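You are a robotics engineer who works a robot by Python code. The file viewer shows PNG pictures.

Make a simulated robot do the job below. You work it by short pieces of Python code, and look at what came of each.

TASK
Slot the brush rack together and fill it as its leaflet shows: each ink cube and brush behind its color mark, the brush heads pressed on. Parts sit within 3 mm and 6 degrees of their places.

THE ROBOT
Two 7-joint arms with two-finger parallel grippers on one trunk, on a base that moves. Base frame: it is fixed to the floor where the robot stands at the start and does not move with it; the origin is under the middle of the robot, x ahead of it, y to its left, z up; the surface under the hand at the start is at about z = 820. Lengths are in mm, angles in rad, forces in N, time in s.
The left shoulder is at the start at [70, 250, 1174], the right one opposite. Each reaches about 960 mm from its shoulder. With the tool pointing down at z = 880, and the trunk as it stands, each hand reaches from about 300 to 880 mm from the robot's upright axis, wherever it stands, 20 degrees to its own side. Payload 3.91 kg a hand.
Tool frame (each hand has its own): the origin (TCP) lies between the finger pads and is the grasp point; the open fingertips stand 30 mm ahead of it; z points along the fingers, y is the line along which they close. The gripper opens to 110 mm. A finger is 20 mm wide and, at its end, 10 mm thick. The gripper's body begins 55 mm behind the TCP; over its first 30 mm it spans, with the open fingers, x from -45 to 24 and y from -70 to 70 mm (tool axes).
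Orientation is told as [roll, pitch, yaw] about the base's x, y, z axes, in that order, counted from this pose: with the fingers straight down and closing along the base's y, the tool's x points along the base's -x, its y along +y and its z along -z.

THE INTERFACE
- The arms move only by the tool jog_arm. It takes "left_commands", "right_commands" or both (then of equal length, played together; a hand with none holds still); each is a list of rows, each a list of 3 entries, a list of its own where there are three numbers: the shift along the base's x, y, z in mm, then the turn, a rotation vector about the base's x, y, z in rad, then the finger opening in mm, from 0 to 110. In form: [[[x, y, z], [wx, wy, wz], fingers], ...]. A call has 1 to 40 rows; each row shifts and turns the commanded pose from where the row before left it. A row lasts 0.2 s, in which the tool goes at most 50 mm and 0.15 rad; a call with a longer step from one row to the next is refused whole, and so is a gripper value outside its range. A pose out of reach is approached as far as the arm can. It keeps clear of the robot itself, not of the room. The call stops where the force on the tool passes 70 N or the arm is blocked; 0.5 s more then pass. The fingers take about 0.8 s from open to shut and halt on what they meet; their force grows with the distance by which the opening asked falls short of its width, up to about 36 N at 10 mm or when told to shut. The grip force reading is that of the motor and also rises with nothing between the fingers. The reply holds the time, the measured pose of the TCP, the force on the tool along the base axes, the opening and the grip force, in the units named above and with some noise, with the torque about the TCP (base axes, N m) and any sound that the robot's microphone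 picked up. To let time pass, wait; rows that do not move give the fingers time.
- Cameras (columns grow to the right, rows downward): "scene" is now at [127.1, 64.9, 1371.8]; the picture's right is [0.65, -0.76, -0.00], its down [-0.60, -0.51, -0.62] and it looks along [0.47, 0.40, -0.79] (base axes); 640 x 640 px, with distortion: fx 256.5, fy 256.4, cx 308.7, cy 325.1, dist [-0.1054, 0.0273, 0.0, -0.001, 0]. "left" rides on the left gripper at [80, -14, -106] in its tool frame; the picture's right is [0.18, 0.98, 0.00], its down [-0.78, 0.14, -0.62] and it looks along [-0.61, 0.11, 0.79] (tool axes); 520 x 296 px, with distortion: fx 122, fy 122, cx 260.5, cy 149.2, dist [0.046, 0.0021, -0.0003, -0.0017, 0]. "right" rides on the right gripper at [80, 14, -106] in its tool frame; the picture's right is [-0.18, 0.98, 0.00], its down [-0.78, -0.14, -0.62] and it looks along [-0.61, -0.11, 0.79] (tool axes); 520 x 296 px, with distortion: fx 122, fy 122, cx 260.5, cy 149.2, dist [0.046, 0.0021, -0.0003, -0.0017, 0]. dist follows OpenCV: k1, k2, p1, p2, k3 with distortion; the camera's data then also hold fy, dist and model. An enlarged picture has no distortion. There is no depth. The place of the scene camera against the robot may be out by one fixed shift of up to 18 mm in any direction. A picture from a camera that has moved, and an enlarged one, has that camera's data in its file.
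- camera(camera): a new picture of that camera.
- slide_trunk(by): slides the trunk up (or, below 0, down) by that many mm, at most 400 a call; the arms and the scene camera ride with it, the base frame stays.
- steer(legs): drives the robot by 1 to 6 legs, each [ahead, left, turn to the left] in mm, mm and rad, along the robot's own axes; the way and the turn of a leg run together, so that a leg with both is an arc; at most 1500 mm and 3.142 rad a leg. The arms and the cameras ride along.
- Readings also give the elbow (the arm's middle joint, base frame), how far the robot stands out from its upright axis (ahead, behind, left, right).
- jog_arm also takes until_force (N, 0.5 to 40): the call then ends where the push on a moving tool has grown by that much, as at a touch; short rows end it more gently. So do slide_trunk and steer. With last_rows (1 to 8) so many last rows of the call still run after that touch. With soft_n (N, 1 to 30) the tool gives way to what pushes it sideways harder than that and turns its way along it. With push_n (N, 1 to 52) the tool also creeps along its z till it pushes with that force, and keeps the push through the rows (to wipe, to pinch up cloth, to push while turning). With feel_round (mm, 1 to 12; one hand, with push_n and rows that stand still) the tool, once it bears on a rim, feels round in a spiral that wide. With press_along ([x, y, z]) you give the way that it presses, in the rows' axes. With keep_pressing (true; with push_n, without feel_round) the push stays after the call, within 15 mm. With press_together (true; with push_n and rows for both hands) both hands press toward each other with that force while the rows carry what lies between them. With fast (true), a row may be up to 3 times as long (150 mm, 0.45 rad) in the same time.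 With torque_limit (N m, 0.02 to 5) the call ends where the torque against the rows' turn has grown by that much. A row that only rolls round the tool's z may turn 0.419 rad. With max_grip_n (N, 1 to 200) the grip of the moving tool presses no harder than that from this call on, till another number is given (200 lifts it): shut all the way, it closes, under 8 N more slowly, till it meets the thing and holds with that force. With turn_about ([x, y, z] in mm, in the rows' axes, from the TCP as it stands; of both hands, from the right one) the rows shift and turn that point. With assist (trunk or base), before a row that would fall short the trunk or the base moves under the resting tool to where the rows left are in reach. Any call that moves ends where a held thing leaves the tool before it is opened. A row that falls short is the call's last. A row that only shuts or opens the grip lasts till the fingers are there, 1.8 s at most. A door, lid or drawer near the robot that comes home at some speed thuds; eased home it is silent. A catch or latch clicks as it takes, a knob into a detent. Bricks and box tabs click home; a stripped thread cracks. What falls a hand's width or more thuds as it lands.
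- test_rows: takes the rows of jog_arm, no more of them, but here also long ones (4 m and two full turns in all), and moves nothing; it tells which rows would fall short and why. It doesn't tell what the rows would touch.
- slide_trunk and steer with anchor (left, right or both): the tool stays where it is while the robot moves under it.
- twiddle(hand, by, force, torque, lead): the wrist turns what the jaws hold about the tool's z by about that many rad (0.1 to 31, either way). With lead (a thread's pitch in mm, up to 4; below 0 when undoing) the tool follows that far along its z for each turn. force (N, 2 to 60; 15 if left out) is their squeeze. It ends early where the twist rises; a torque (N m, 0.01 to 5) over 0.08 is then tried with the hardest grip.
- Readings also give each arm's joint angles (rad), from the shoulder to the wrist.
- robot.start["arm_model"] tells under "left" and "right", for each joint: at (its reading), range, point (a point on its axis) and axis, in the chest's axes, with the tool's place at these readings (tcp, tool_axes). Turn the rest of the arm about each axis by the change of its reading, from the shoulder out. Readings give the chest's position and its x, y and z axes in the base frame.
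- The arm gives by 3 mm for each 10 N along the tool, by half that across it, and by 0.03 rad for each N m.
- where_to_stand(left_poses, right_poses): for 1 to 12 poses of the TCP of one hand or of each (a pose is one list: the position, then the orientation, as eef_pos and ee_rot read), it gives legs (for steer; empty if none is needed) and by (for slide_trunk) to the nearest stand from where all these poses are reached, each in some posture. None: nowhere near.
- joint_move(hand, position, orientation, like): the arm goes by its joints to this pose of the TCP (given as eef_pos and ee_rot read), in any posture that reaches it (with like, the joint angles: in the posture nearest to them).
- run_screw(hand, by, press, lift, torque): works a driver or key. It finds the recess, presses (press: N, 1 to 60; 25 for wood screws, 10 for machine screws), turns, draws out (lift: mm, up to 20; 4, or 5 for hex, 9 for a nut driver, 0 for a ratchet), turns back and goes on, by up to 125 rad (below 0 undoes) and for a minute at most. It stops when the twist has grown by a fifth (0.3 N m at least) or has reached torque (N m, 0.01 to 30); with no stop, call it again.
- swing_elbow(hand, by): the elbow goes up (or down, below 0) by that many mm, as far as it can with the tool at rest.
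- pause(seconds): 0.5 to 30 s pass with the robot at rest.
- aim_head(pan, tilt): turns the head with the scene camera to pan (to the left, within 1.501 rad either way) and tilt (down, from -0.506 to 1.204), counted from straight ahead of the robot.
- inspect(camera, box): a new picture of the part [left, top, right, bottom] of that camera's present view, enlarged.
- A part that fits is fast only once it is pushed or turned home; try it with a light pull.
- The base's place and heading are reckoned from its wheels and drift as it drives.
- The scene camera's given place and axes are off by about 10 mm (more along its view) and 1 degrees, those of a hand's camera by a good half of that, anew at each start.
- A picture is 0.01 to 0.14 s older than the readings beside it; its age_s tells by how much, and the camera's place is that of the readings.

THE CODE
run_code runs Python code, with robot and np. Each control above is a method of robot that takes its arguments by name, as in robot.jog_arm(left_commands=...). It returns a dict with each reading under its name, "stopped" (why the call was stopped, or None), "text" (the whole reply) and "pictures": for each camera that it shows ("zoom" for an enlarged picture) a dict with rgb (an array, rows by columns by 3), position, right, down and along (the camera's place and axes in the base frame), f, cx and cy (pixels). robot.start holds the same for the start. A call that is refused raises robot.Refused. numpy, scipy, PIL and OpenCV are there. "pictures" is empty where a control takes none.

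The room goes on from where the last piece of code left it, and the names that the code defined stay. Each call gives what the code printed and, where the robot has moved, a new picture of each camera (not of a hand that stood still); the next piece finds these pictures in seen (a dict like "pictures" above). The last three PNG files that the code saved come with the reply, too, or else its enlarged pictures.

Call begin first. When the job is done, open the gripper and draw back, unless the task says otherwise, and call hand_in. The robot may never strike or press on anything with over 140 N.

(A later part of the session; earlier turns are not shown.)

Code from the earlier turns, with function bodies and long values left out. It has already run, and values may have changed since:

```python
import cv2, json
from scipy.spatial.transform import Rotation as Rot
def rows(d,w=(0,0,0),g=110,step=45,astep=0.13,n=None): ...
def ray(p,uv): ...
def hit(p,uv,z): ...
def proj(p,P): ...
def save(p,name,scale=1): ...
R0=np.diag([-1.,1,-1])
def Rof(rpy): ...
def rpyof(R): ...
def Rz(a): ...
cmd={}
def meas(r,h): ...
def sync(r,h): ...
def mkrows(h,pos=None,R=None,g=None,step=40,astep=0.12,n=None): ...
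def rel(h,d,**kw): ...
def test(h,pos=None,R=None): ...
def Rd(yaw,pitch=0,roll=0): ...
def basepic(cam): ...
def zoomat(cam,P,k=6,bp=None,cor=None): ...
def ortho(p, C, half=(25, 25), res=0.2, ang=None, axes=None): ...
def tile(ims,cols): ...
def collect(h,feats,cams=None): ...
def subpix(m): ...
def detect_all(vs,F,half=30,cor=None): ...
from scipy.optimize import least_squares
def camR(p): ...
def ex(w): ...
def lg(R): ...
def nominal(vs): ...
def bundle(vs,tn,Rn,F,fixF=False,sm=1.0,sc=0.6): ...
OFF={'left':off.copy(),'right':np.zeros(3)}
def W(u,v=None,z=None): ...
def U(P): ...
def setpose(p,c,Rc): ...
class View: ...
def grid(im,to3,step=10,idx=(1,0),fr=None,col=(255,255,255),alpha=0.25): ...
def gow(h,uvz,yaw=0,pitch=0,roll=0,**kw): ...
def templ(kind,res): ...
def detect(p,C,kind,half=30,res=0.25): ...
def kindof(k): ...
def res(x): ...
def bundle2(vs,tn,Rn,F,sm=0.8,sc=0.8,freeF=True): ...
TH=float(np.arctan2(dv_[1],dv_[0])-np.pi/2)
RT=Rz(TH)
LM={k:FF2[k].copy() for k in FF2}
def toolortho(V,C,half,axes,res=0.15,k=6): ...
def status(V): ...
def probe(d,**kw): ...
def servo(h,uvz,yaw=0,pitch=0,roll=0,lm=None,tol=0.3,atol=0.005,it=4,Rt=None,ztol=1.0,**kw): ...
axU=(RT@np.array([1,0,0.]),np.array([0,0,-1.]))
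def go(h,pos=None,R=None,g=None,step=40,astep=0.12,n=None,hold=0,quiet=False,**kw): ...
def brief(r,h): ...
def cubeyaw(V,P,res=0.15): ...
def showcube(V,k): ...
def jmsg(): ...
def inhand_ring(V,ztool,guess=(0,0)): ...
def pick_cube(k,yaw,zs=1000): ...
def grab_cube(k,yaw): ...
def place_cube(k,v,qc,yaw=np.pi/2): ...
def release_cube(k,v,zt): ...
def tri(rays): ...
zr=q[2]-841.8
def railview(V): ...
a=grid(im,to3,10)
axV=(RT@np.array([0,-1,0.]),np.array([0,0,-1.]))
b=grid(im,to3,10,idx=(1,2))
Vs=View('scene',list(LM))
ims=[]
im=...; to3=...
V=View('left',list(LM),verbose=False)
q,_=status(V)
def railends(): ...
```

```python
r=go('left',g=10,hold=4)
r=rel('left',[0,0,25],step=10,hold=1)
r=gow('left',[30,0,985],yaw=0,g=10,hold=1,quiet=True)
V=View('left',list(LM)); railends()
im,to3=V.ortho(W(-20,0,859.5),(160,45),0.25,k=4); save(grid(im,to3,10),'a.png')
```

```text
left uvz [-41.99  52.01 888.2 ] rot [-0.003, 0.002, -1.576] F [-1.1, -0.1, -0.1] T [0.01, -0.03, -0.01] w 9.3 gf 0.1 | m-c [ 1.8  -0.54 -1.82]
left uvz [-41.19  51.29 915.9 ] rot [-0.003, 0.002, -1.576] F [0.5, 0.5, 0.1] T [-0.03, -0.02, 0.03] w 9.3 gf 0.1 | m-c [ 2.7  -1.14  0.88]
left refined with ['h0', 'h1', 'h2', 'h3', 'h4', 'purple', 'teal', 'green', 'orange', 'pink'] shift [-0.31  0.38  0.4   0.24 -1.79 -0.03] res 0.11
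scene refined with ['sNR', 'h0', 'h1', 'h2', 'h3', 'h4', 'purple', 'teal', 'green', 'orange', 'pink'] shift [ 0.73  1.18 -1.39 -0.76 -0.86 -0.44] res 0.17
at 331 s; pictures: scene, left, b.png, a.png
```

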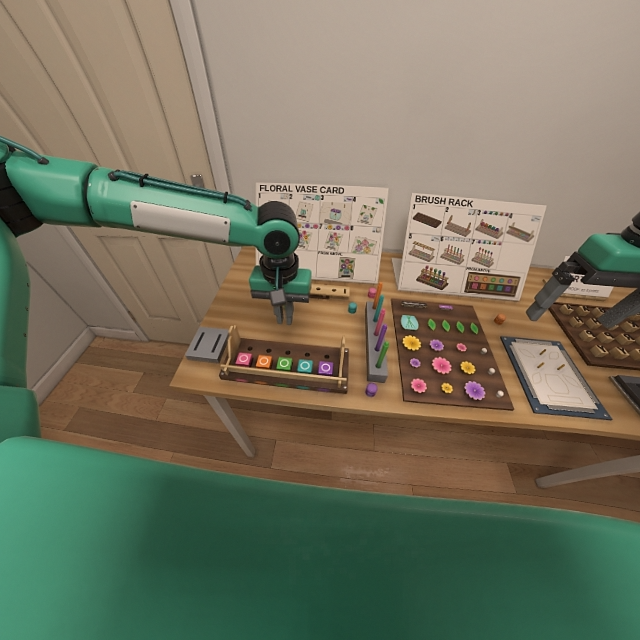

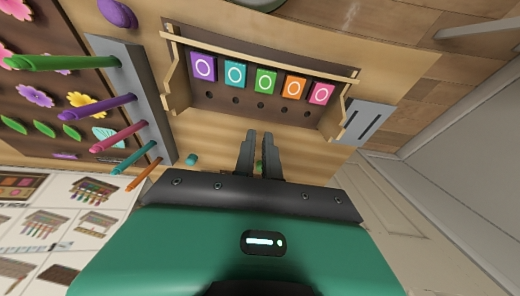

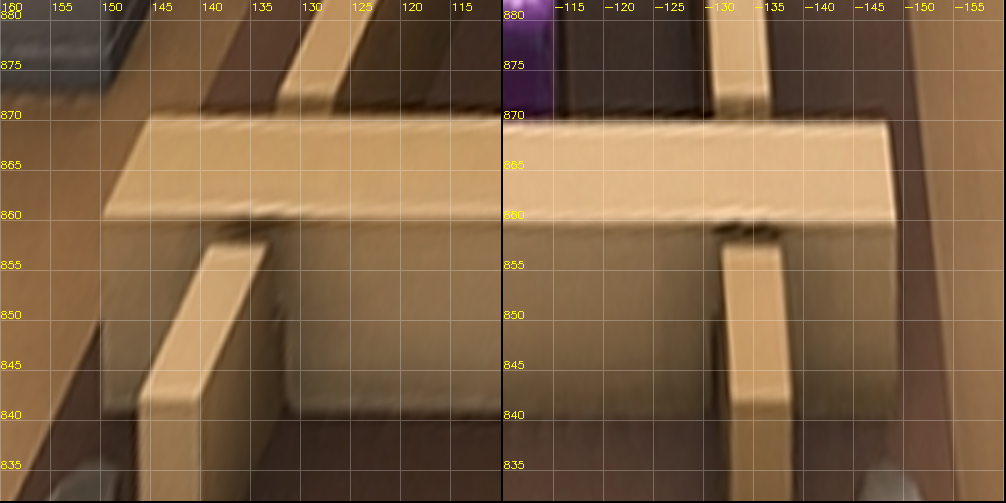

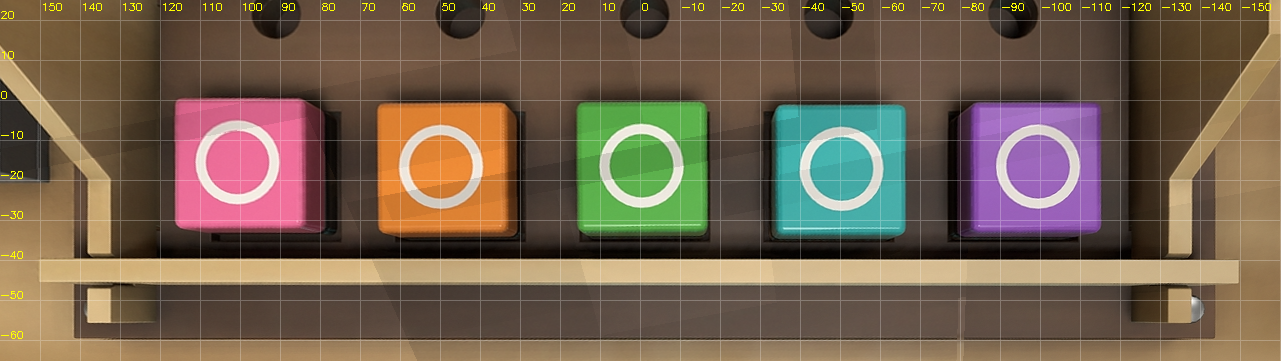

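```python
ims=[]
for v in [135,-135]:
    im,to3=V.ortho(W(28,v,913.5),(15,30),0.1); ims.append(grid(im,to3,5))
Vs=View('scene',list(LM))
for v in [135,-135]:
    im,to3=Vs.ortho(W(28,v,913.5),(15,30),0.1); ims.append(grid(im,to3,5))
save(tile(ims,4),'a.png'); print(U(V.c),U(Vs.c))
r=gow('left',[-46,0,905],g=0,step=25,hold=1,quiet=True,max_grip_n=10)
r=rel('left',[0,0,-22],step=2,until_force=8)
V=View('left',list(LM),verbose=False); status(V)
r=rel('left',[0,0,90],step=30,quiet=True)
r=gow('left',[200,-2.5,985],yaw=-np.pi/2-0.008,g=62,quiet=True)
r=gow('left',[286,-2.5,905],yaw=-np.pi/2-0.008,step=20,hold=1); jmsg()
```

```text
scene refined with ['sNR', 'h0', 'h1', 'h2', 'h3', 'h4', 'purple', 'teal', 'green', 'orange', 'pink'] shift [ 0.73  1.17 -1.4  -0.74 -0.85 -0.43] res 0.17
[ -53.68  -13.29 1090.9 ] [-343.15  -99.71 1377.46]
left uvz [-43.94   0.24 889.1 ] rot [-0.002, -0.005, 0.004] F [-0.3, 0.1, 0.9] T [0.01, -0.01, -0.04] w 0.0 gf 22.1 | m-c [3.5  0.04 6.4 ]
    ["stopped in row 10 (left hand): the force on the tool changed by as much as was asked; the commanded pose now lies on the row's line, as far along as the tool got"]
  tool uvz [-44.57  -0.15 889.75] rpy mrad [-3.77 -3.27  3.38]
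left uvz [285.78  -0.98 905.3 ] rot [-0.006, -0.001, -1.576] F [0.2, -0.4, -0.4] T [0.0, 0.02, -0.01] w 61.5 gf 0.0 | m-c [1.06 0.97 0.6 ]
   q [1.592, 0.243, -1.868, 0.937, 1.765, -1.349, -0.909]
at 341 s; pictures: scene, left, a.png
```

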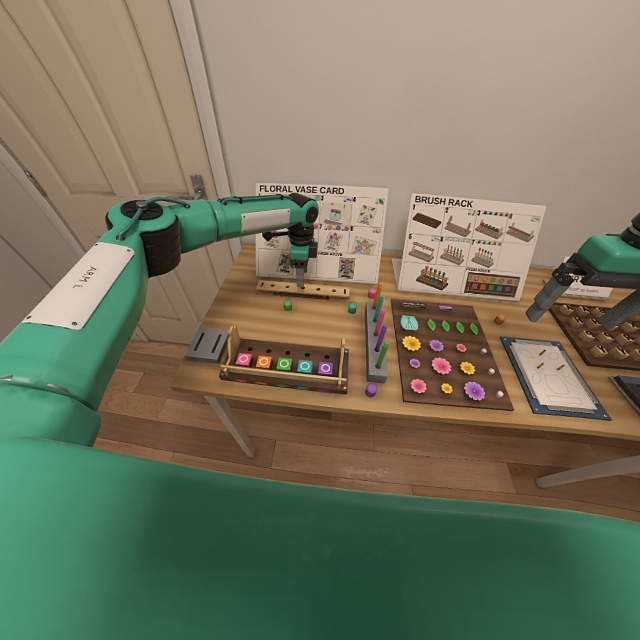

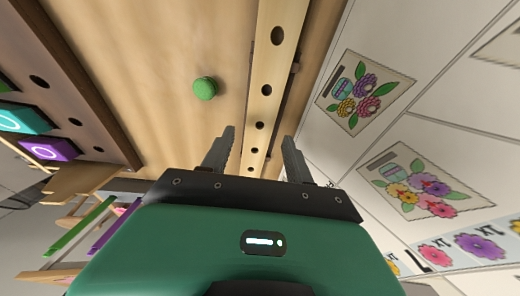

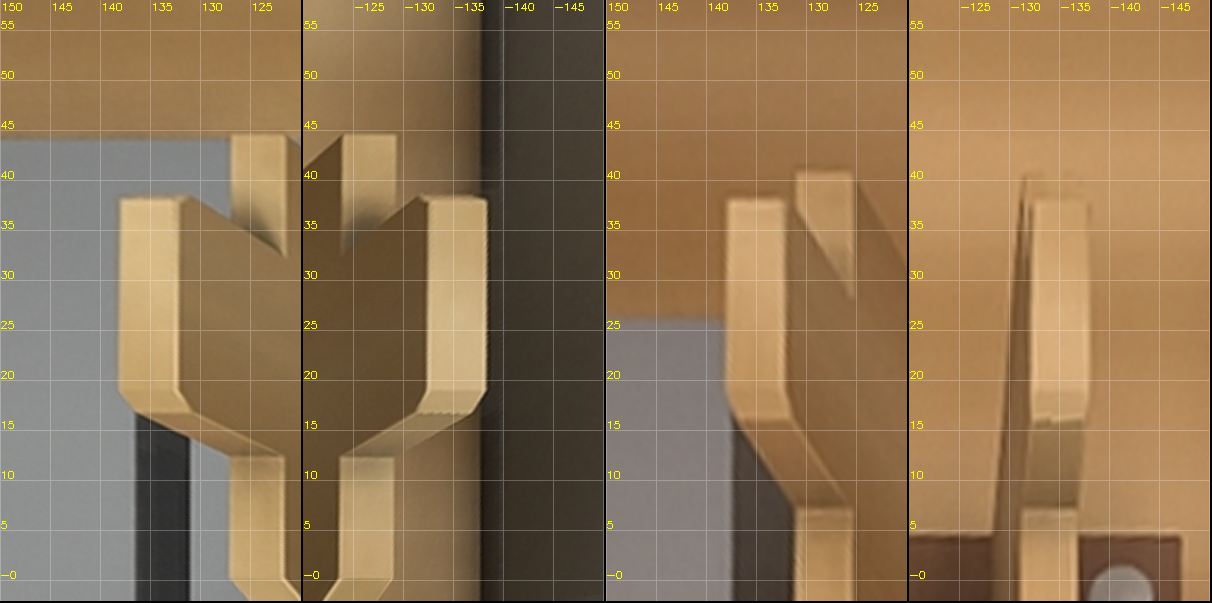

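```python
V=View('left',list(LM)); q,_=status(V)
im,to3=V.ortho(W(286,20,839.7),(130,40),0.2,k=5); save(grid(im,to3,10),'a.png')
Vs=View('scene'); save(Vs.zoom(W(300,0,900),4),'b.png')
```

```text
left refined with ['h2', 'h3', 'h4', 'purple'] shift [-0.61  0.66  0.73  1.26  0.66  0.13] res 0.12
  tool uvz [285.69  -1.39 906.25] rpy mrad [   -4.18     0.88 -1576.39]
at 341 s; pictures: a.png, b.png
```

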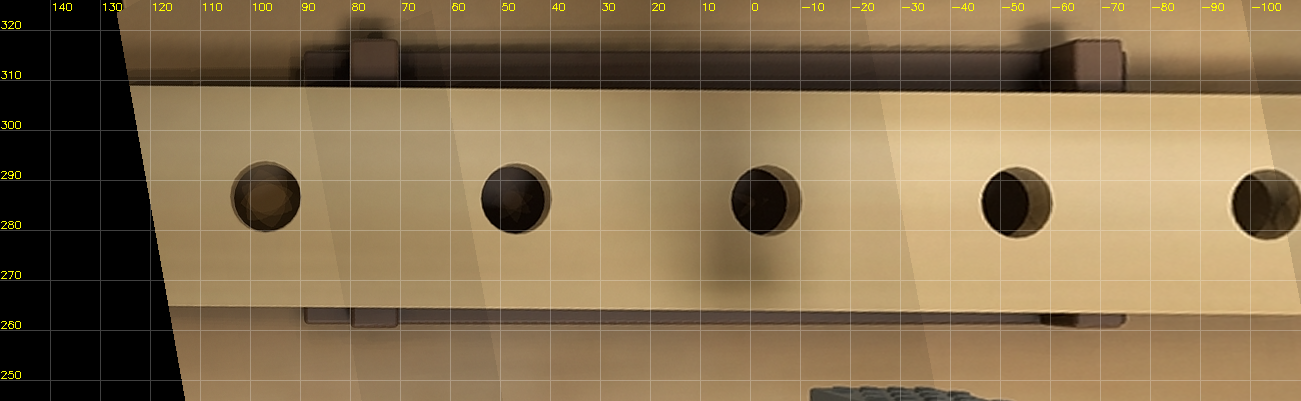

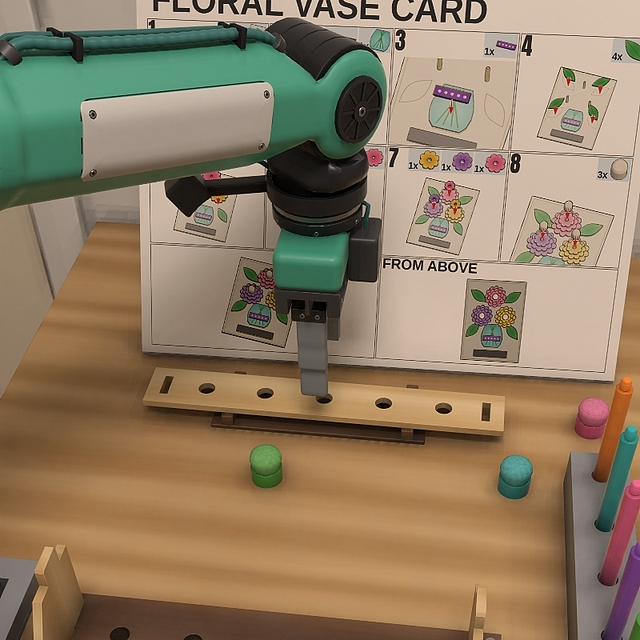

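```python
from scipy.ndimage import map_coordinates, gaussian_filter
def fitcircle(z,C,r0,sign=1,half=14,res=0.1,axes=None,search=3.0,chan=None):
    im,to3=ortho(z,C,(half,half),res,axes=axes)
    g=np.log(im.astype('f4').mean(axis=2)+15) if chan is None else chan(im.astype('f4'))
    g=gaussian_filter(g,1.5); n=(g.shape[0]-1)/2
    gy,gx=np.gradient(g); th=np.linspace(0,2*np.pi,72,endpoint=False); cs,sn=np.cos(th),np.sin(th)
    def score(cx,cy,r):
        x=cx[...,None]+r/res*cs; y=cy[...,None]+r/res*sn
        d=sign*(map_coordinates(gx,[y,x],order=1)*cs+map_coordinates(gy,[y,x],order=1)*sn)
        return np.tanh(d/0.02).mean(axis=-1)
    X,Y=np.meshgrid(*[np.arange(-search,search+.01,0.2)/res+n]*2); s=score(X,Y,r0); i=np.unravel_index(s.argmax(),s.shape); cx,cy=X[i],Y[i]; sc=s.max()
    rr=r0
    for it in range(2):
        ds=np.arange(-0.6,0.61,0.03); x=cx+(rr+ds[:,None])/res*cs; y=cy+(rr+ds[:,None])/res*sn
        d=sign*(map_coordinates(gx,[y,x],order=1)*cs+map_coordinates(gy,[y,x],order=1)*sn)
        w=np.clip(d.max(axis=0)/0.02,0,1); dd=ds[d.argmax(axis=0)]
        so=least_squares(lambda p:w*(dd-p[0]*cs-p[1]*sn-p[2]),np.zeros(3),loss='cauchy',f_scale=0.08).x
        cx+=so[0]/res; cy+=so[1]/res; rr+=so[2]
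    crop=im.copy(); cv2.circle(crop,(int(cx*16),int(cy*16)),int(rr/res*16),(255,0,0),1,cv2.LINE_AA,4)
    return to3(cx,cy),rr,sc,crop
def plate_in_tool(V,zt,xs=(100,50,0,-50),x0=0):
    p,R=V.tool(); out=[]; ims=[]
    for x in xs:
        C=p+R@np.array([x+x0,0,zt])
        if not V.vis(C): continue
        P,rr,sc,crop=fitcircle(V.zoom(C,5),C,7.0,axes=(R[:,1],R[:,0])); out.append(R.T@(P-p)); ims.append(crop); print('  hole',x,out[-1],round(rr,2),round(sc,2))
    return np.array(out),tile(ims,4)
V=servo('left',[285.9,-3.1,905],yaw=-np.pi/2-0.0075,tol=0.7,it=2)
r=rel('left',[0,0,-46],step=8,hold=1,until_force=4)
V=View('left',list(LM)); q,_=status(V)
H0,a=plate_in_tool(V,q[2]-839.9); save(a,'a.png')
```

```text
servo n=4 err uvz [ 0.21 -1.71 -1.24] mrad [-0.9  -4.17 -1.92]
  servo n=4 err uvz [-0.84  1.18 -0.23] mrad [-1.88 -4.39 -2.33]
  servo n=4 err uvz [-0.47  0.48  0.77] mrad [-1.06 -4.44 -2.76]
left uvz [287.09  -6.44 857.1 ] rot [-0.006, -0.001, -1.576] F [-0.4, 0.3, 0.8] T [0.0, 0.0, -0.01] w 61.5 gf 0.0 | m-c [ 3.7  -3.62 -0.12]
left refined with ['h3', 'h4'] shift [-0.55  1.1   0.41  0.82  1.06 -1.51] res 0.07
  tool uvz [287.39  -4.84 857.85] rpy mrad [   -7.07     0.76 -1577.85]
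  hole 100 [101.09  -1.11  17.95] 6.97 1.0
  hole 50 [51.25 -1.24 17.95] 6.97 1.0
  hole 0 [ 1.45 -1.36 17.95] 6.98 1.0
  hole -50 [-48.43  -1.52  17.95] 6.96 1.0
at 344 s; pictures: scene, left, a.png
```

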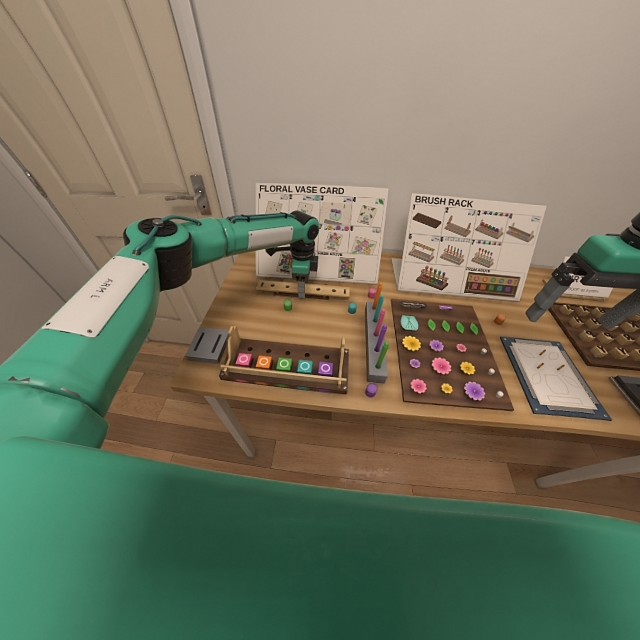

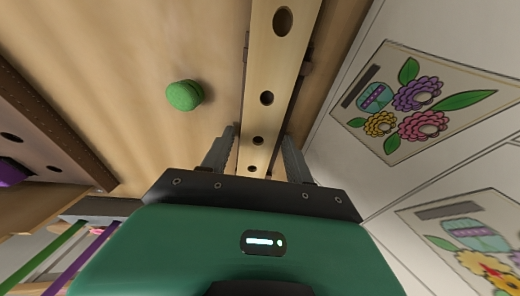

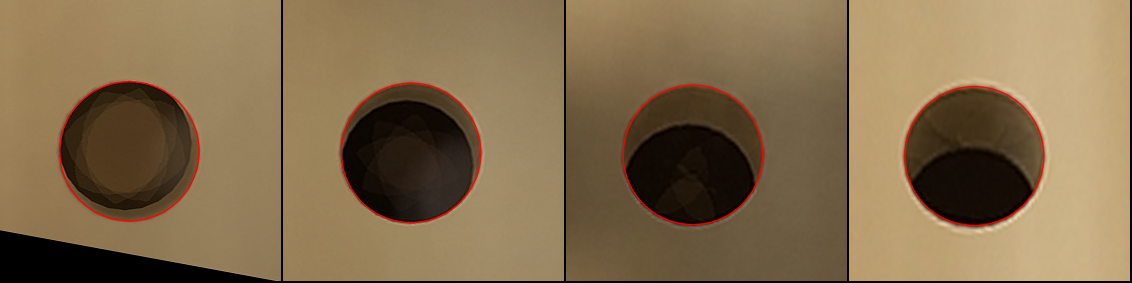

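```python
r=rel('left',RT@np.array([-1.3,1.4,0.5]),g=50,hold=2,quiet=True)
r=go('left',g=0,hold=4,max_grip_n=30)
V=View('left',list(LM),verbose=False); q,e=status(V); ztp=q[2]-839.7
H0,a=plate_in_tool(V,ztp)
r=rel('left',[0,0,20],step=4,hold=1,until_force=8)
r=rel('left',RT@np.array([-40,0,90]),step=25,quiet=True)
r=gow('left',[28,0,975],yaw=-np.pi/2,step=30,hold=2)
V=View('left',list(LM)); q,e=status(V)
H1,b=plate_in_tool(V,ztp); save(tile([a,b],1),'a.png')
```

```text
left uvz [285.69  -3.6  858.2 ] rot [-0.006, -0.001, -1.576] F [-0.1, -0.5, 1.0] T [-0.05, -0.03, -0.02] w 43.6 gf 28.1 | m-c [ 3.39 -2.21  0.48]
  tool uvz [285.62  -2.67 858.34] rpy mrad [   -4.21    -0.1  -1576.  ]
  hole 100 [99.48  0.21 18.64] 7.02 1.0
  hole 50 [49.3   0.09 18.64] 7.02 1.0
  hole 0 [-0.82 -0.02 18.64] 7.03 1.0
  hole -50 [-50.96  -0.16  18.64] 6.99 1.0
left uvz [286.33  -1.37 877.5 ] rot [-0.006, -0.001, -1.576] F [-1.0, 0.1, -0.8] T [0.03, 0.01, 0.02] w 43.6 gf 28.2 | m-c [ 3.69  0.09 -0.22]
left uvz [ 28.84  -0.5  975.  ] rot [-0.006, -0.001, -1.576] F [-0.6, 0.9, -0.3] T [0.03, -0.0, 0.03] w 43.6 gf 27.8 | m-c [ 2.41 -0.87  0.3 ]
left refined with ['green', 'orange', 'pink'] shift [-0.48 -0.21  0.26 -0.07  0.58  0.06] res 0.04
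  tool uvz [ 28.01  -0.79 975.21] rpy mrad [   -4.37     0.02 -1574.04]
  hole 100 [99.42  0.14 18.64] 7.05 1.0
  hole 50 [49.29  0.03 18.64] 7.06 1.0
  hole 0 [-0.84 -0.01 18.64] 7.08 0.74
  hole -50 [-50.9   -0.15  18.64] 7.02 1.0
at 351 s; pictures: scene, left, a.png
```

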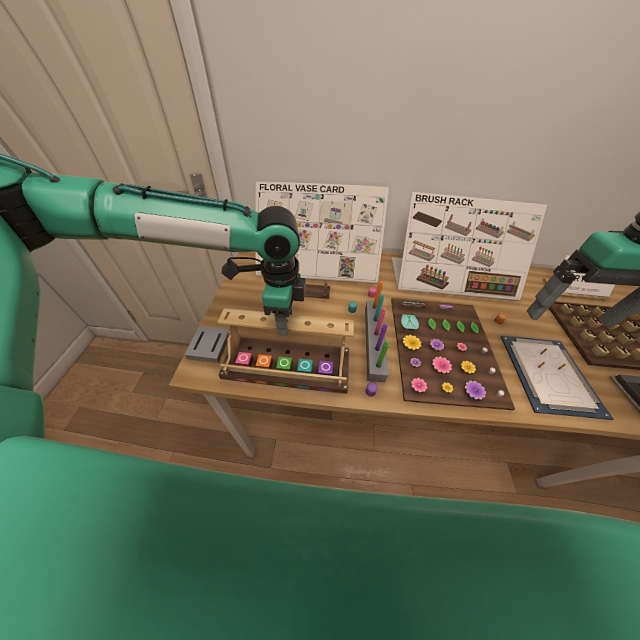

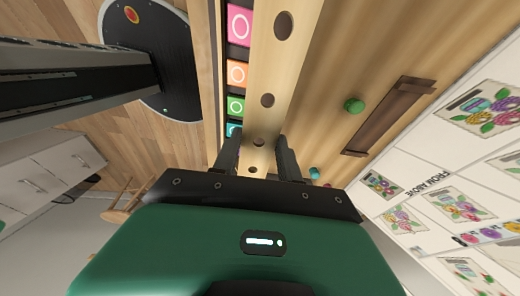

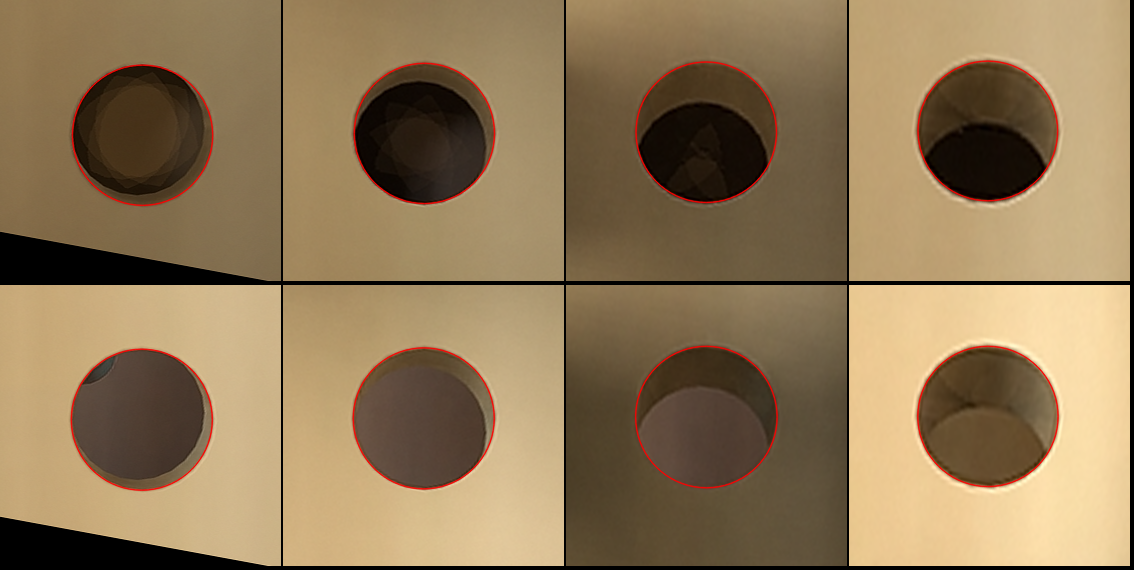

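```python
r=rel('left',[0,0,-34],step=10,hold=1,until_force=4)
V=servo('left',[28.2,0.5,940.5],Rt=Rz(TH)@Rot.from_euler('xyz',[0,0,0]).as_matrix()@ex([-0.003,0,0])@Rz(-np.pi/2+0.002)@R0,tol=0.3,atol=0.005,it=5)
q,e=status(V)
def plateends(zp):
    Vs=View('scene',list(LM)); ims=[]
    for v in [135,-135]:
        im,to3=Vs.ortho(W(22,v,zp),(22,35),0.1,k=6); ims.append(grid(im,to3,5))
    save(tile(ims,2),'b.png')
plateends(q[2]-18.3)
```

```text
left uvz [ 28.84  -0.5  941.8 ] rot [-0.006, -0.001, -1.576] F [-0.5, 0.3, -0.1] T [-0.0, -0.01, -0.01] w 43.6 gf 28.2 | m-c [ 2.41 -0.87  1.1 ]
  servo n=2 err uvz [-0.62  1.4  -0.76] mrad [-2.62 -3.08  5.18]
  servo n=2 err uvz [0.21 0.18 0.31] mrad [ 2.76  2.75 -1.78]
  tool uvz [ 27.99   0.32 940.19] rpy mrad [    2.74    -5.77 -1567.03]
scene refined with ['sFR', 'sNR', 'h0', 'h1', 'h2', 'h3', 'h4', 'purple', 'teal', 'green', 'orange', 'pink'] shift [ 0.95  1.3  -0.79 -0.91  0.19 -0.67] res 0.1
at 354 s; pictures: scene, left, b.png
```

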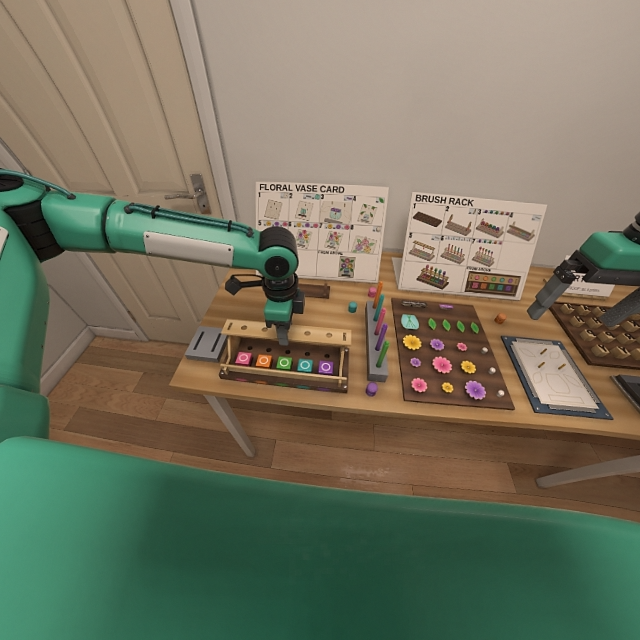

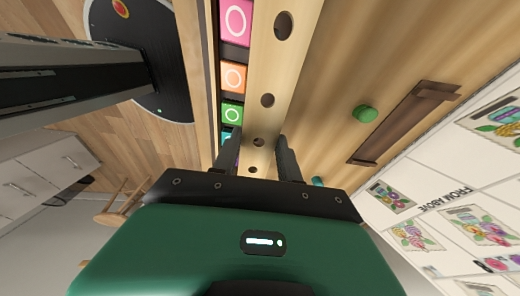

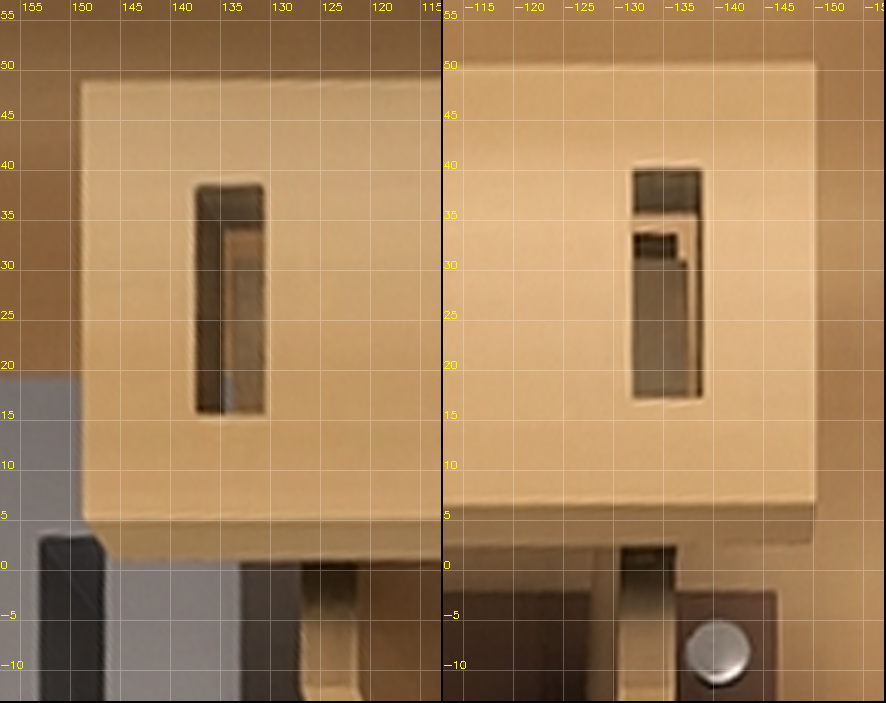

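```python
r=rel('left',RT@np.array([0.2,0.3,-20]),step=1,until_force=5)
V=View('left',list(LM)); q,e=status(V)
plateends(q[2]-18.3)
```

```text
left uvz [ 27.47   1.12 924.6 ] rot [0.003, -0.004, -1.567] F [-0.1, 0.2, 0.5] T [0.05, 0.0, 0.01] w 43.6 gf 28.1 | m-c [ 1.48 -1.1   4.66]
    ["stopped in row 21 (left hand): the force on the tool changed by as much as was asked; the commanded pose now lies on the row's line, as far along as the tool got"]
left refined with ['green'] shift [-0.04  0.41 -0.21  0.23 -0.06 -0.15] res 0.01
  tool uvz [ 28.33   1.62 924.51] rpy mrad [    3.08    -2.58 -1567.37]
scene refined with ['sNR', 'h0', 'h1', 'h2', 'h3', 'h4', 'purple', 'teal', 'green', 'orange', 'pink'] shift [ 1.25  1.12 -0.75 -0.78  0.49 -0.56] res 0.1
at 359 s; pictures: scene, left, b.png
```

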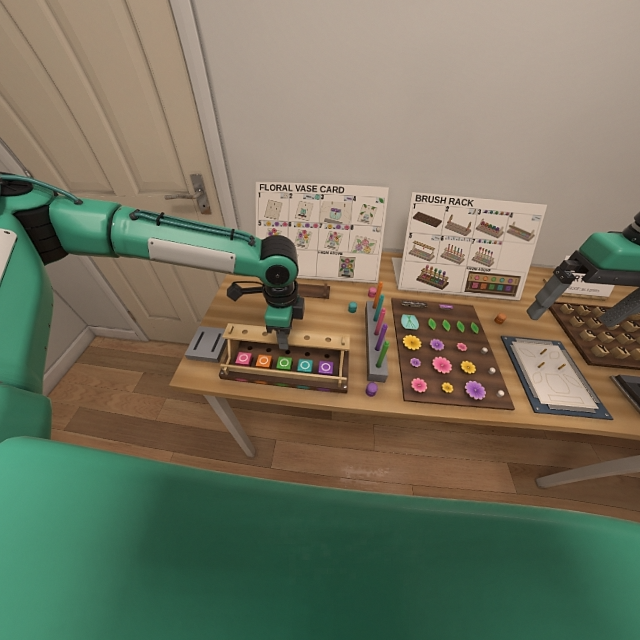

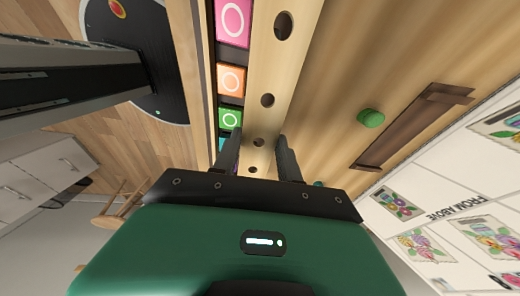

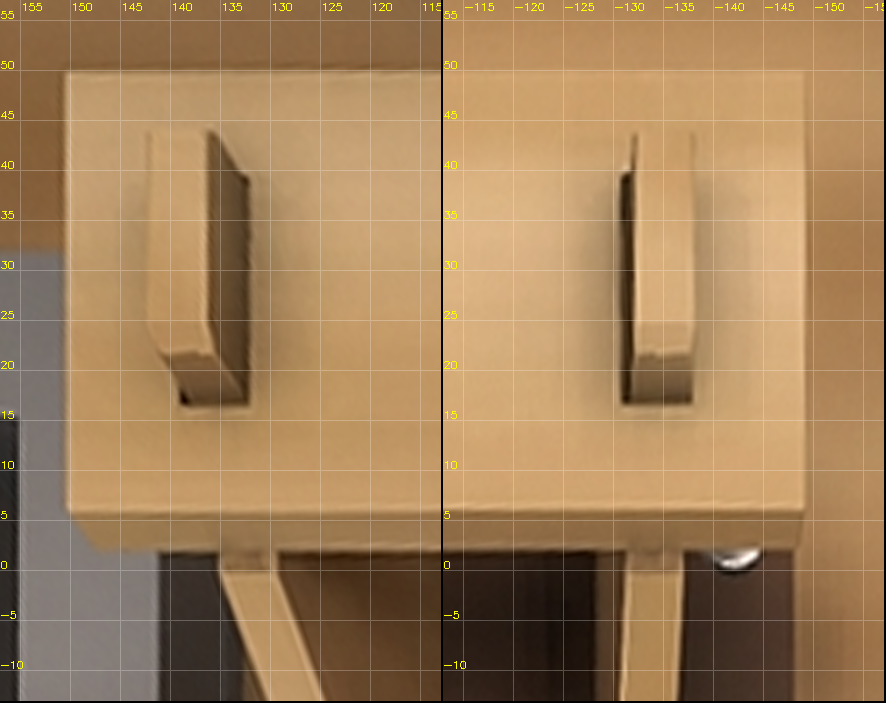

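```python
r=rel('left',RT@np.array([0,-0.5,0]),quiet=True)
r=rel('left',[0,0,-6],step=1,until_force=10)
r=go('left',g=60,hold=2,quiet=True)
r=rel('left',[0,0,70],step=20,quiet=True)
r=gow('left',[60,0,1010],yaw=0,g=40,hold=1)
V=View('left',list(LM)); Vs=View('scene',list(LM)); PH={}; ims=[]
for i,v in enumerate([100,50,0,-50,-100]):
    rr=[]
    for VV in [V,Vs]:
        P,r_,sc,crop=fitcircle(VV.zoom(W(28,v,905.7)),W(28,v,905.7),7.0); rr.append((VV.c,P-VV.c)); ims.append(cv2.resize(crop,None,fx=.45,fy=.45))
    P,e=tri(rr); PH[i]=P; print(v,U(P),e,U(hit(dict(position=V.c,right=[1,0,0],down=[0,1,0],along=rr[0][1],f=1,cx=0,cy=0),[0,0],905.7)))
save(tile(ims,10),'a.png')
```

```text
left uvz [ 28.6    1.25 925.6 ] rot [0.003, -0.004, -1.567] F [0.6, 0.4, 0.8] T [0.04, -0.01, 0.0] w 43.6 gf 27.8 | m-c [ 2.54 -0.23  7.29]
    ["stopped in row 6 (left hand): the force on the tool changed by as much as was asked; the commanded pose now lies on the row's line, as far along as the tool got"]
left uvz [  61.05    0.56 1007.4 ] rot [-0.001, -0.002, 0.003] F [-0.1, 0.0, -0.9] T [-0.0, -0.02, 0.01] w 39.7 gf 0.1 | m-c [ 2.46  0.21 -2.3 ]
left refined with ['purple', 'teal', 'green', 'orange', 'pink'] shift [ 0.3  -0.33 -0.64 -0.04 -0.72  1.31] res 0.07
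scene refined with ['sNR', 'h0', 'h1', 'h2', 'h3', 'h4', 'purple', 'teal', 'green', 'orange', 'pink'] shift [ 1.16  1.12 -0.55 -0.67  0.63 -0.55] res 0.09
100 [ 28.33  99.45 905.86] [0.09, 0.09] [ 28.4   99.64 905.7 ]
50 [ 28.47  49.48 905.57] [0.06, 0.06] [ 28.44  49.51 905.7 ]
0 [ 28.7   -0.48 905.31] [0.05, 0.05] [ 28.59  -0.46 905.7 ]
-50 [ 28.69 -50.56 905.33] [0.04, 0.04] [ 28.58 -50.46 905.7 ]
-100 [  28.7  -100.63  905.4 ] [0.06, 0.06] [  28.66 -100.56  905.7 ]
at 366 s; pictures: scene, left, a.png
```

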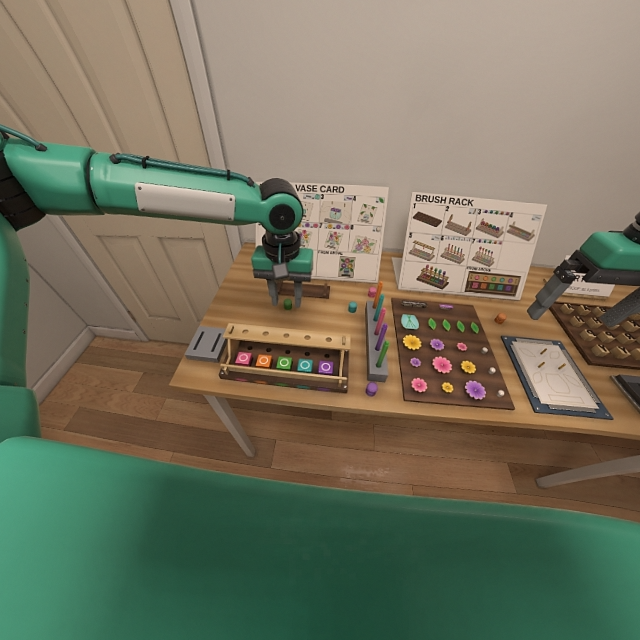

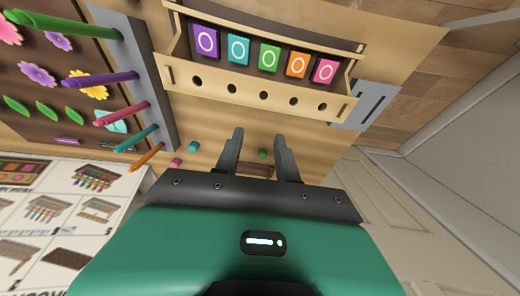

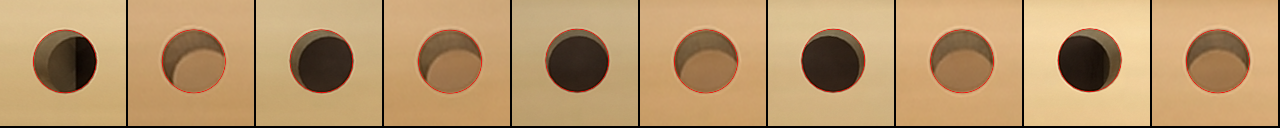

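```python
for i,v in enumerate([100,50,0,-50,-100]): LM['x%d'%i]=W(28.55,v-0.5,905.6)
def kindof(k): return {'s':'screw','h':'hole','x':'circ'}.get(k[0],'ring')
_det=detect
def detect(p,C,kind,half=30,res=0.25):
    if kind=='circ':
        P,r_,sc,crop=fitcircle(p,C,7.0,res=0.15,half=13); return P,(sc if abs(r_-7)<0.25 else 0),crop
    return _det(p,C,kind,half,res)
V=View('left',list(LM)); Vside=V
im,to3=V.ortho(W(105,-215,900),(130,65),0.2,k=5,axes=axU); save(grid(im,to3,10,idx=(0,2)),'a.png')
r=gow('left',[60,-215,1010],yaw=0,g=28,hold=1)
V=View('left',list(LM)); status(V)
im,to3=V.ortho(W(105,-215,937),(25,125),0.25,k=5); a=grid(im,to3,10)
Vs=View('scene',list(LM))
im,to3=Vs.ortho(W(105,-215,937),(25,125),0.25,k=6); b=grid(im,to3,10)
save(tile([a,b],2),'b.png'); print(U(Vside.c),U(V.c))
```

```text
left refined with ['purple', 'teal', 'green', 'orange', 'pink', 'x0', 'x1', 'x2', 'x3', 'x4'] shift [ 0.43 -0.42 -0.8   0.35  0.11  0.73] res 0.13
left uvz [  61.21 -216.13 1007.4 ] rot [-0.001, 0.0, 0.003] F [-0.4, -0.0, -0.1] T [0.0, 0.02, 0.0] w 28.4 gf 0.0 | m-c [ 2.86 -1.44 -2.3 ]
left refined with ['sFR', 'purple', 'teal', 'green', 'orange', 'pink', 'x0', 'x1', 'x2', 'x3', 'x4'] shift [ 0.63 -0.08 -0.88  0.18  1.68  0.29] res 0.21
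  tool uvz [  61.12 -215.85 1007.32] rpy mrad [-0.31  2.    2.17]
scene refined with ['h0', 'h1', 'h2', 'h3', 'h4', 'purple', 'teal', 'green', 'orange', 'pink', 'x0', 'x1', 'x2', 'x3', 'x4'] shift [ 1.06  0.96 -0.42 -0.73  0.53 -0.7 ] res 0.11
[ -22.44  -12.92 1113.13] [ -22.1  -228.3  1113.07]
at 368 s; pictures: scene, left, a.png, b.png
```

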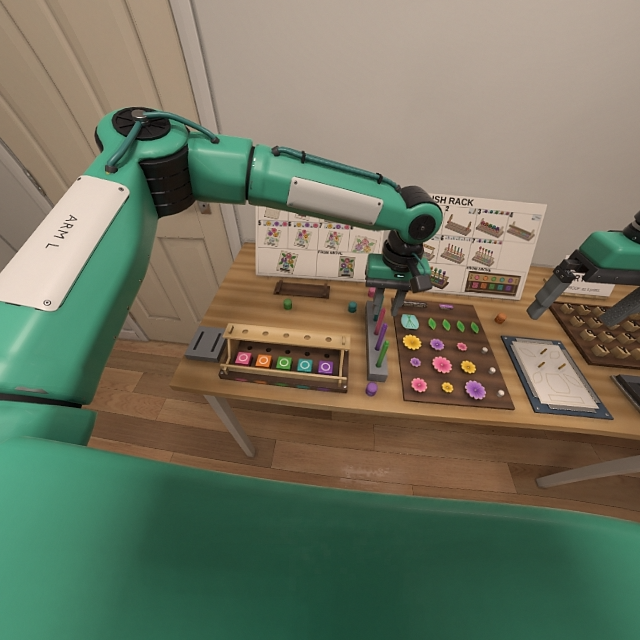

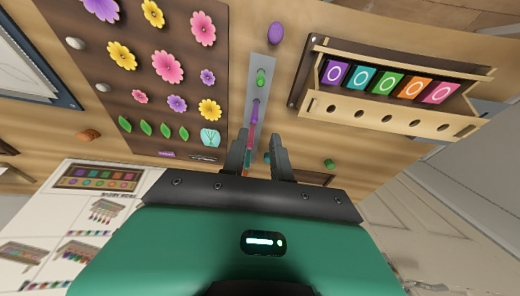

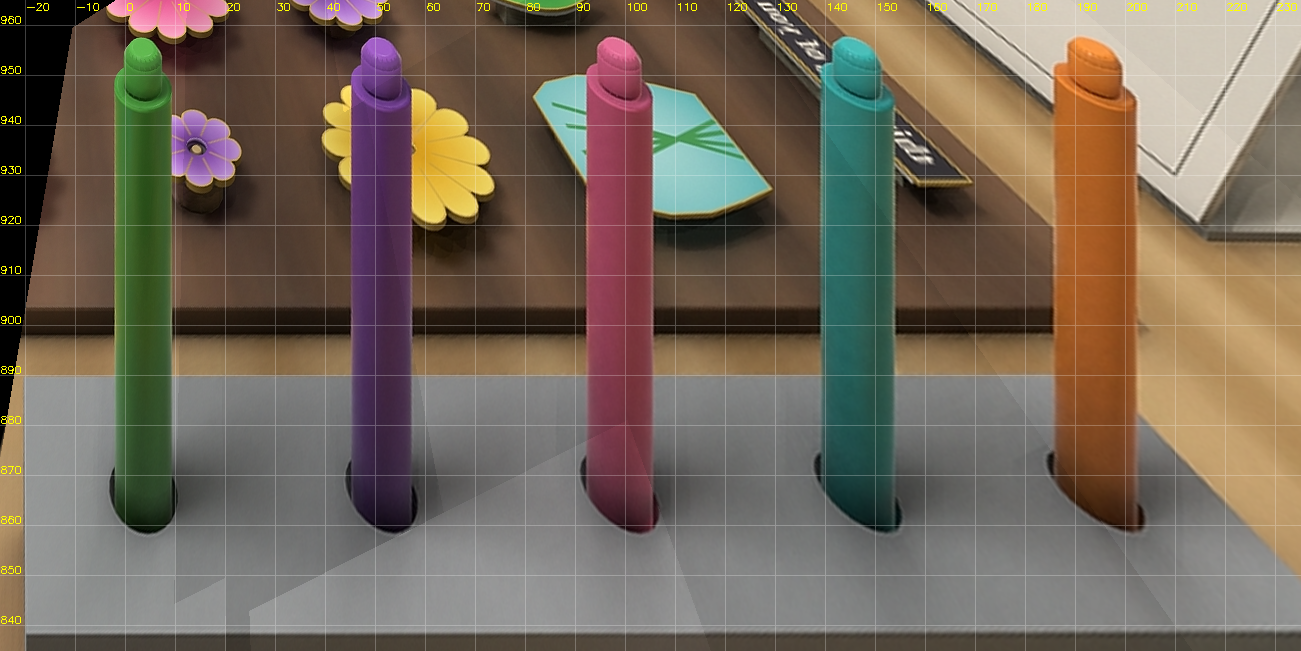

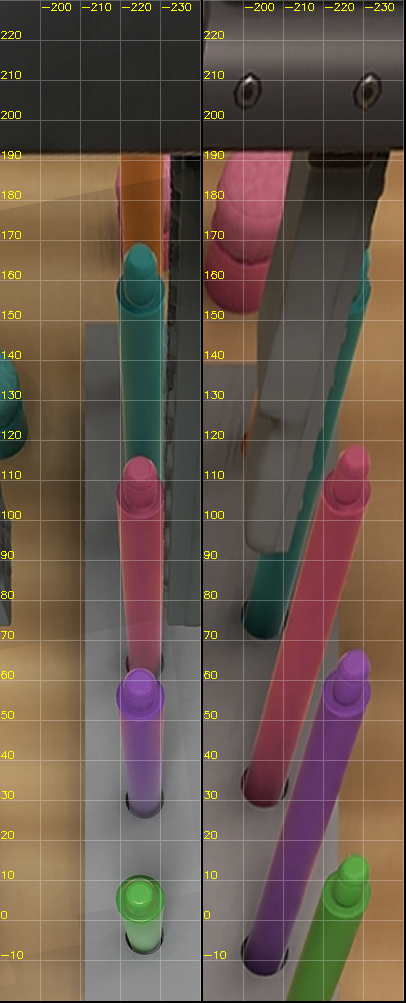

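```python
BU=dict(green=5,purple=55,pink=105,teal=155,orange=205); BV=-224.9; ZSH=939.3; ZG=943.5
def pick_brush(k):
    u=BU[k]
    r=gow('left',[u,BV,max(1010,cmd['left'][0][2])],yaw=0,g=28,quiet=True)
    r=go('left',W(u,BV,985)-OFF['left'],step=25,hold=1,quiet=True)
    V=servo('left',[u,BV,985],tol=1,atol=0.004,it=3)
    r=rel('left',[0,0,ZG-985],step=10,hold=1,until_force=4,quiet=True); assert not r['stopped']
    V=servo('left',[u,BV,ZG],tol=0.4,atol=0.008,it=3)
    r=go('left',g=0,hold=4,max_grip_n=28)
    V=View('left',list(LM),verbose=False); q,e=status(V); p,R=V.tool()
    top=R.T@(W(u,BV,ZSH)-p); dn=R.T@np.array([0,0,-1.])
    r=rel('left',[0,0,40],step=6,until_force=8,quiet=True); assert not r['stopped']
    r=rel('left',[0,0,100],step=30,hold=1)
    return top,dn
top,dn=pick_brush('purple'); print(top,dn*1000)
r=gow('left',[120,-60,1060],yaw=-np.pi/2,step=30,hold=2)
V=View('left',list(LM)); q,e=status(V); p,R=V.tool()
Vs=View('scene',list(LM))
im,to3=Vs.ortho(p+R@np.array([0,0,65.]),(20,70),0.15,axes=(-R[:,0],R[:,2])); a=grid(im,to3,5,idx=(0,2),fr=lambda P:R.T@(P-p))
im,to3,fr=toolortho(V,[0,0,65],(20,70),([0,-1,0],[0,0,1])); b=grid(im,to3,5,idx=(1,2),fr=fr)
save(tile([a,b],2),'a.png')
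```

```text
servo n=12 err uvz [-1.84  0.32  3.82] mrad [ 0.34 -1.57 -2.73]
  servo n=12 err uvz [ 0.24 -0.25 -0.66] mrad [-0.02 -0.18 -2.47]
  servo n=12 err uvz [-1.1  -0.62 -1.53] mrad [ 0.26 -1.46 -2.94]
  servo n=12 err uvz [ 0.6   0.04 -0.43] mrad [ 0.19 -0.74 -2.65]
  servo n=12 err uvz [0.85 0.11 0.42] mrad [-0.03 -1.02 -2.53]
  servo n=12 err uvz [ 0.18  0.28 -0.05] mrad [ 0.46 -0.67 -2.08]
left uvz [  53.39 -225.18  943.1 ] rot [0.005, -0.002, 0.001] F [-0.3, -0.9, 0.6] T [0.02, 0.05, -0.02] w 10.9 gf 25.1 | m-c [ 1.68 -0.57 -2.39]
  tool uvz [  54.66 -225.56  943.24] rpy mrad [ 5.51 -2.64  2.16]
left uvz [  54.38 -226.03 1082.4 ] rot [0.005, 0.0, 0.001] F [0.9, 0.3, -0.5] T [0.02, -0.0, 0.0] w 10.9 gf 25.5 | m-c [ 2.78 -1.27 -3.09]
[-0.33  0.64  3.94] [  2.64  -5.51 999.98]
left uvz [ 121.51  -60.52 1058.  ] rot [-0.001, -0.003, -1.571] F [0.8, 0.5, 0.0] T [0.01, -0.01, 0.0] w 10.9 gf 25.5 | m-c [ 3.07 -0.79 -1.7 ]
left refined with ['x1', 'x2', 'x3', 'x4'] shift [ 0.26 -0.08 -0.19 -0.18 -0.49 -0.78] res 0.06
  tool uvz [ 121.16  -60.19 1058.09] rpy mrad [   -0.54    -1.91 -1571.99]
scene refined with ['sNR', 'h0', 'h1', 'h2', 'h3', 'h4', 'purple', 'teal', 'green', 'orange', 'pink', 'x0', 'x1', 'x2', 'x3', 'x4'] shift [ 1.58  1.47 -0.75 -1.02  0.97 -0.47] res 0.18
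at 383 s; pictures: scene, left, a.png
```

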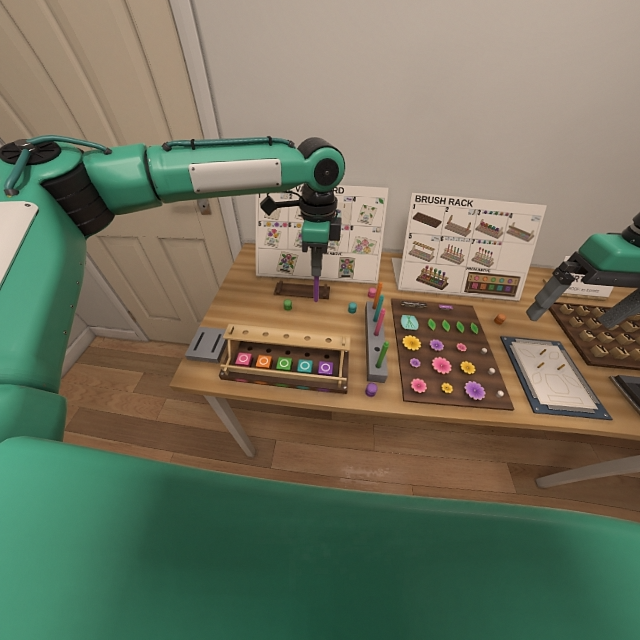

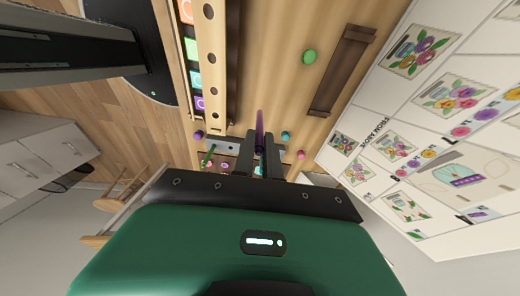

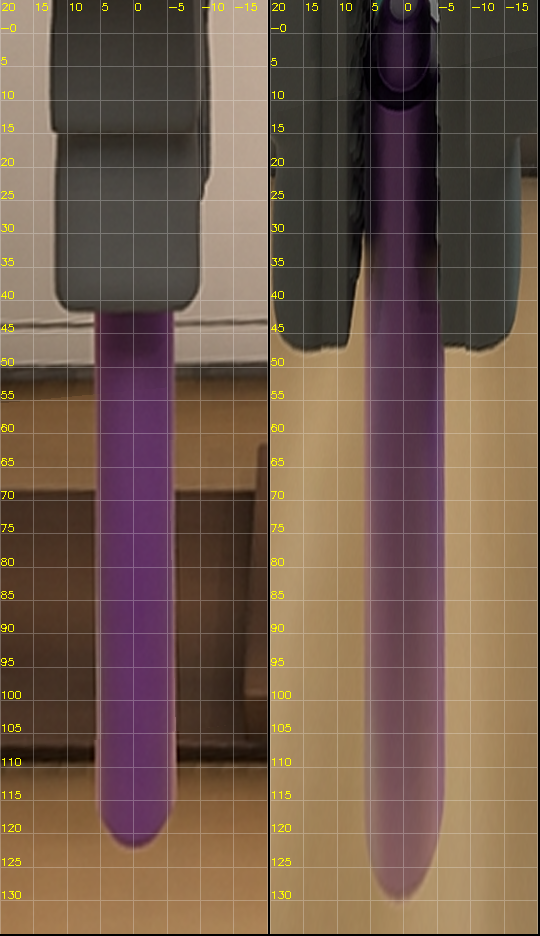

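```python
def brush_tip_y(V):
    im,to3,fr=toolortho(V,[0,0,90],(15,45),([0,-1,0],[0,0,1]),res=0.15); return grid(im,to3,5,idx=(1,2),fr=fr)
def place_brush(k,v,tip=(-0.2,0)):
    d=(Rd(TH)@np.array([tip[0],tip[1],0]))@RT
    tu,tv=28.3-d[0],v-0.25-d[1]
    r=gow('left',[tu,tv,1085],yaw=0,step=30,quiet=True)
    r=go('left',W(tu,tv,1030)-OFF['left'],step=20,hold=1,quiet=True)
    V=servo('left',[tu,tv,1029],tol=0.35,atol=0.0035,it=6,ztol=1.5)
    save(brush_tip_y(V),'c.png')
    r=rel('left',[0,0,-20],step=2,until_force=3,hold=1)
    if r['stopped']: return None
    r=rel('left',[0,0,-45],step=5,until_force=4,hold=1,quiet=True)
    if r['stopped']: return None
    V=servo('left',[tu,tv,964],tol=0.45,atol=0.008,it=2,ztol=1.5)
    r=rel('left',[0,0,-26],step=1.5,until_force=6)
    V=View('left',list(LM),verbose=False); q,e=status(V); print('brush end z',q[2]-119)
    return q[2]-119
zb=place_brush('purple',-100)
Vs=View('scene'); save(Vs.zoom(W(28,-100,885),6),'b.png')
```

```text
servo n=10 err uvz [-1.37  0.91 -0.06] mrad [-1.33  2.95 -1.54]
  servo n=10 err uvz [ 0.23 -0.11  0.72] mrad [-2.27  3.59 -1.46]
left uvz [  27.3   -99.05 1008.4 ] rot [-0.002, -0.003, -0.001] F [0.4, -0.5, 0.1] T [-0.02, -0.02, 0.0] w 10.9 gf 24.5 | m-c [ 2.02 -0.13 -1.24]
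  servo n=10 err uvz [-0.16 -0.76  1.35] mrad [-1.52  1.97 -1.82]
  servo n=10 err uvz [-0.03  0.2   0.04] mrad [-1.32  2.24 -1.38]
left uvz [ 26.68 -99.16 942.5 ] rot [-0.002, -0.003, -0.001] F [0.4, -0.5, -0.2] T [0.0, 0.0, -0.02] w 10.9 gf 25.4 | m-c [1.47 0.44 2.51]
    ["stopped in row 18 (left hand): the force on the tool changed by as much as was asked; the commanded pose now lies on the row's line, as far along as the tool got"]
  tool uvz [ 27.56 -99.85 942.86] rpy mrad [ 1.16 -0.87  1.17]
brush end z 823.8618605276438
at 397 s; pictures: scene, left, c.png, b.png
```

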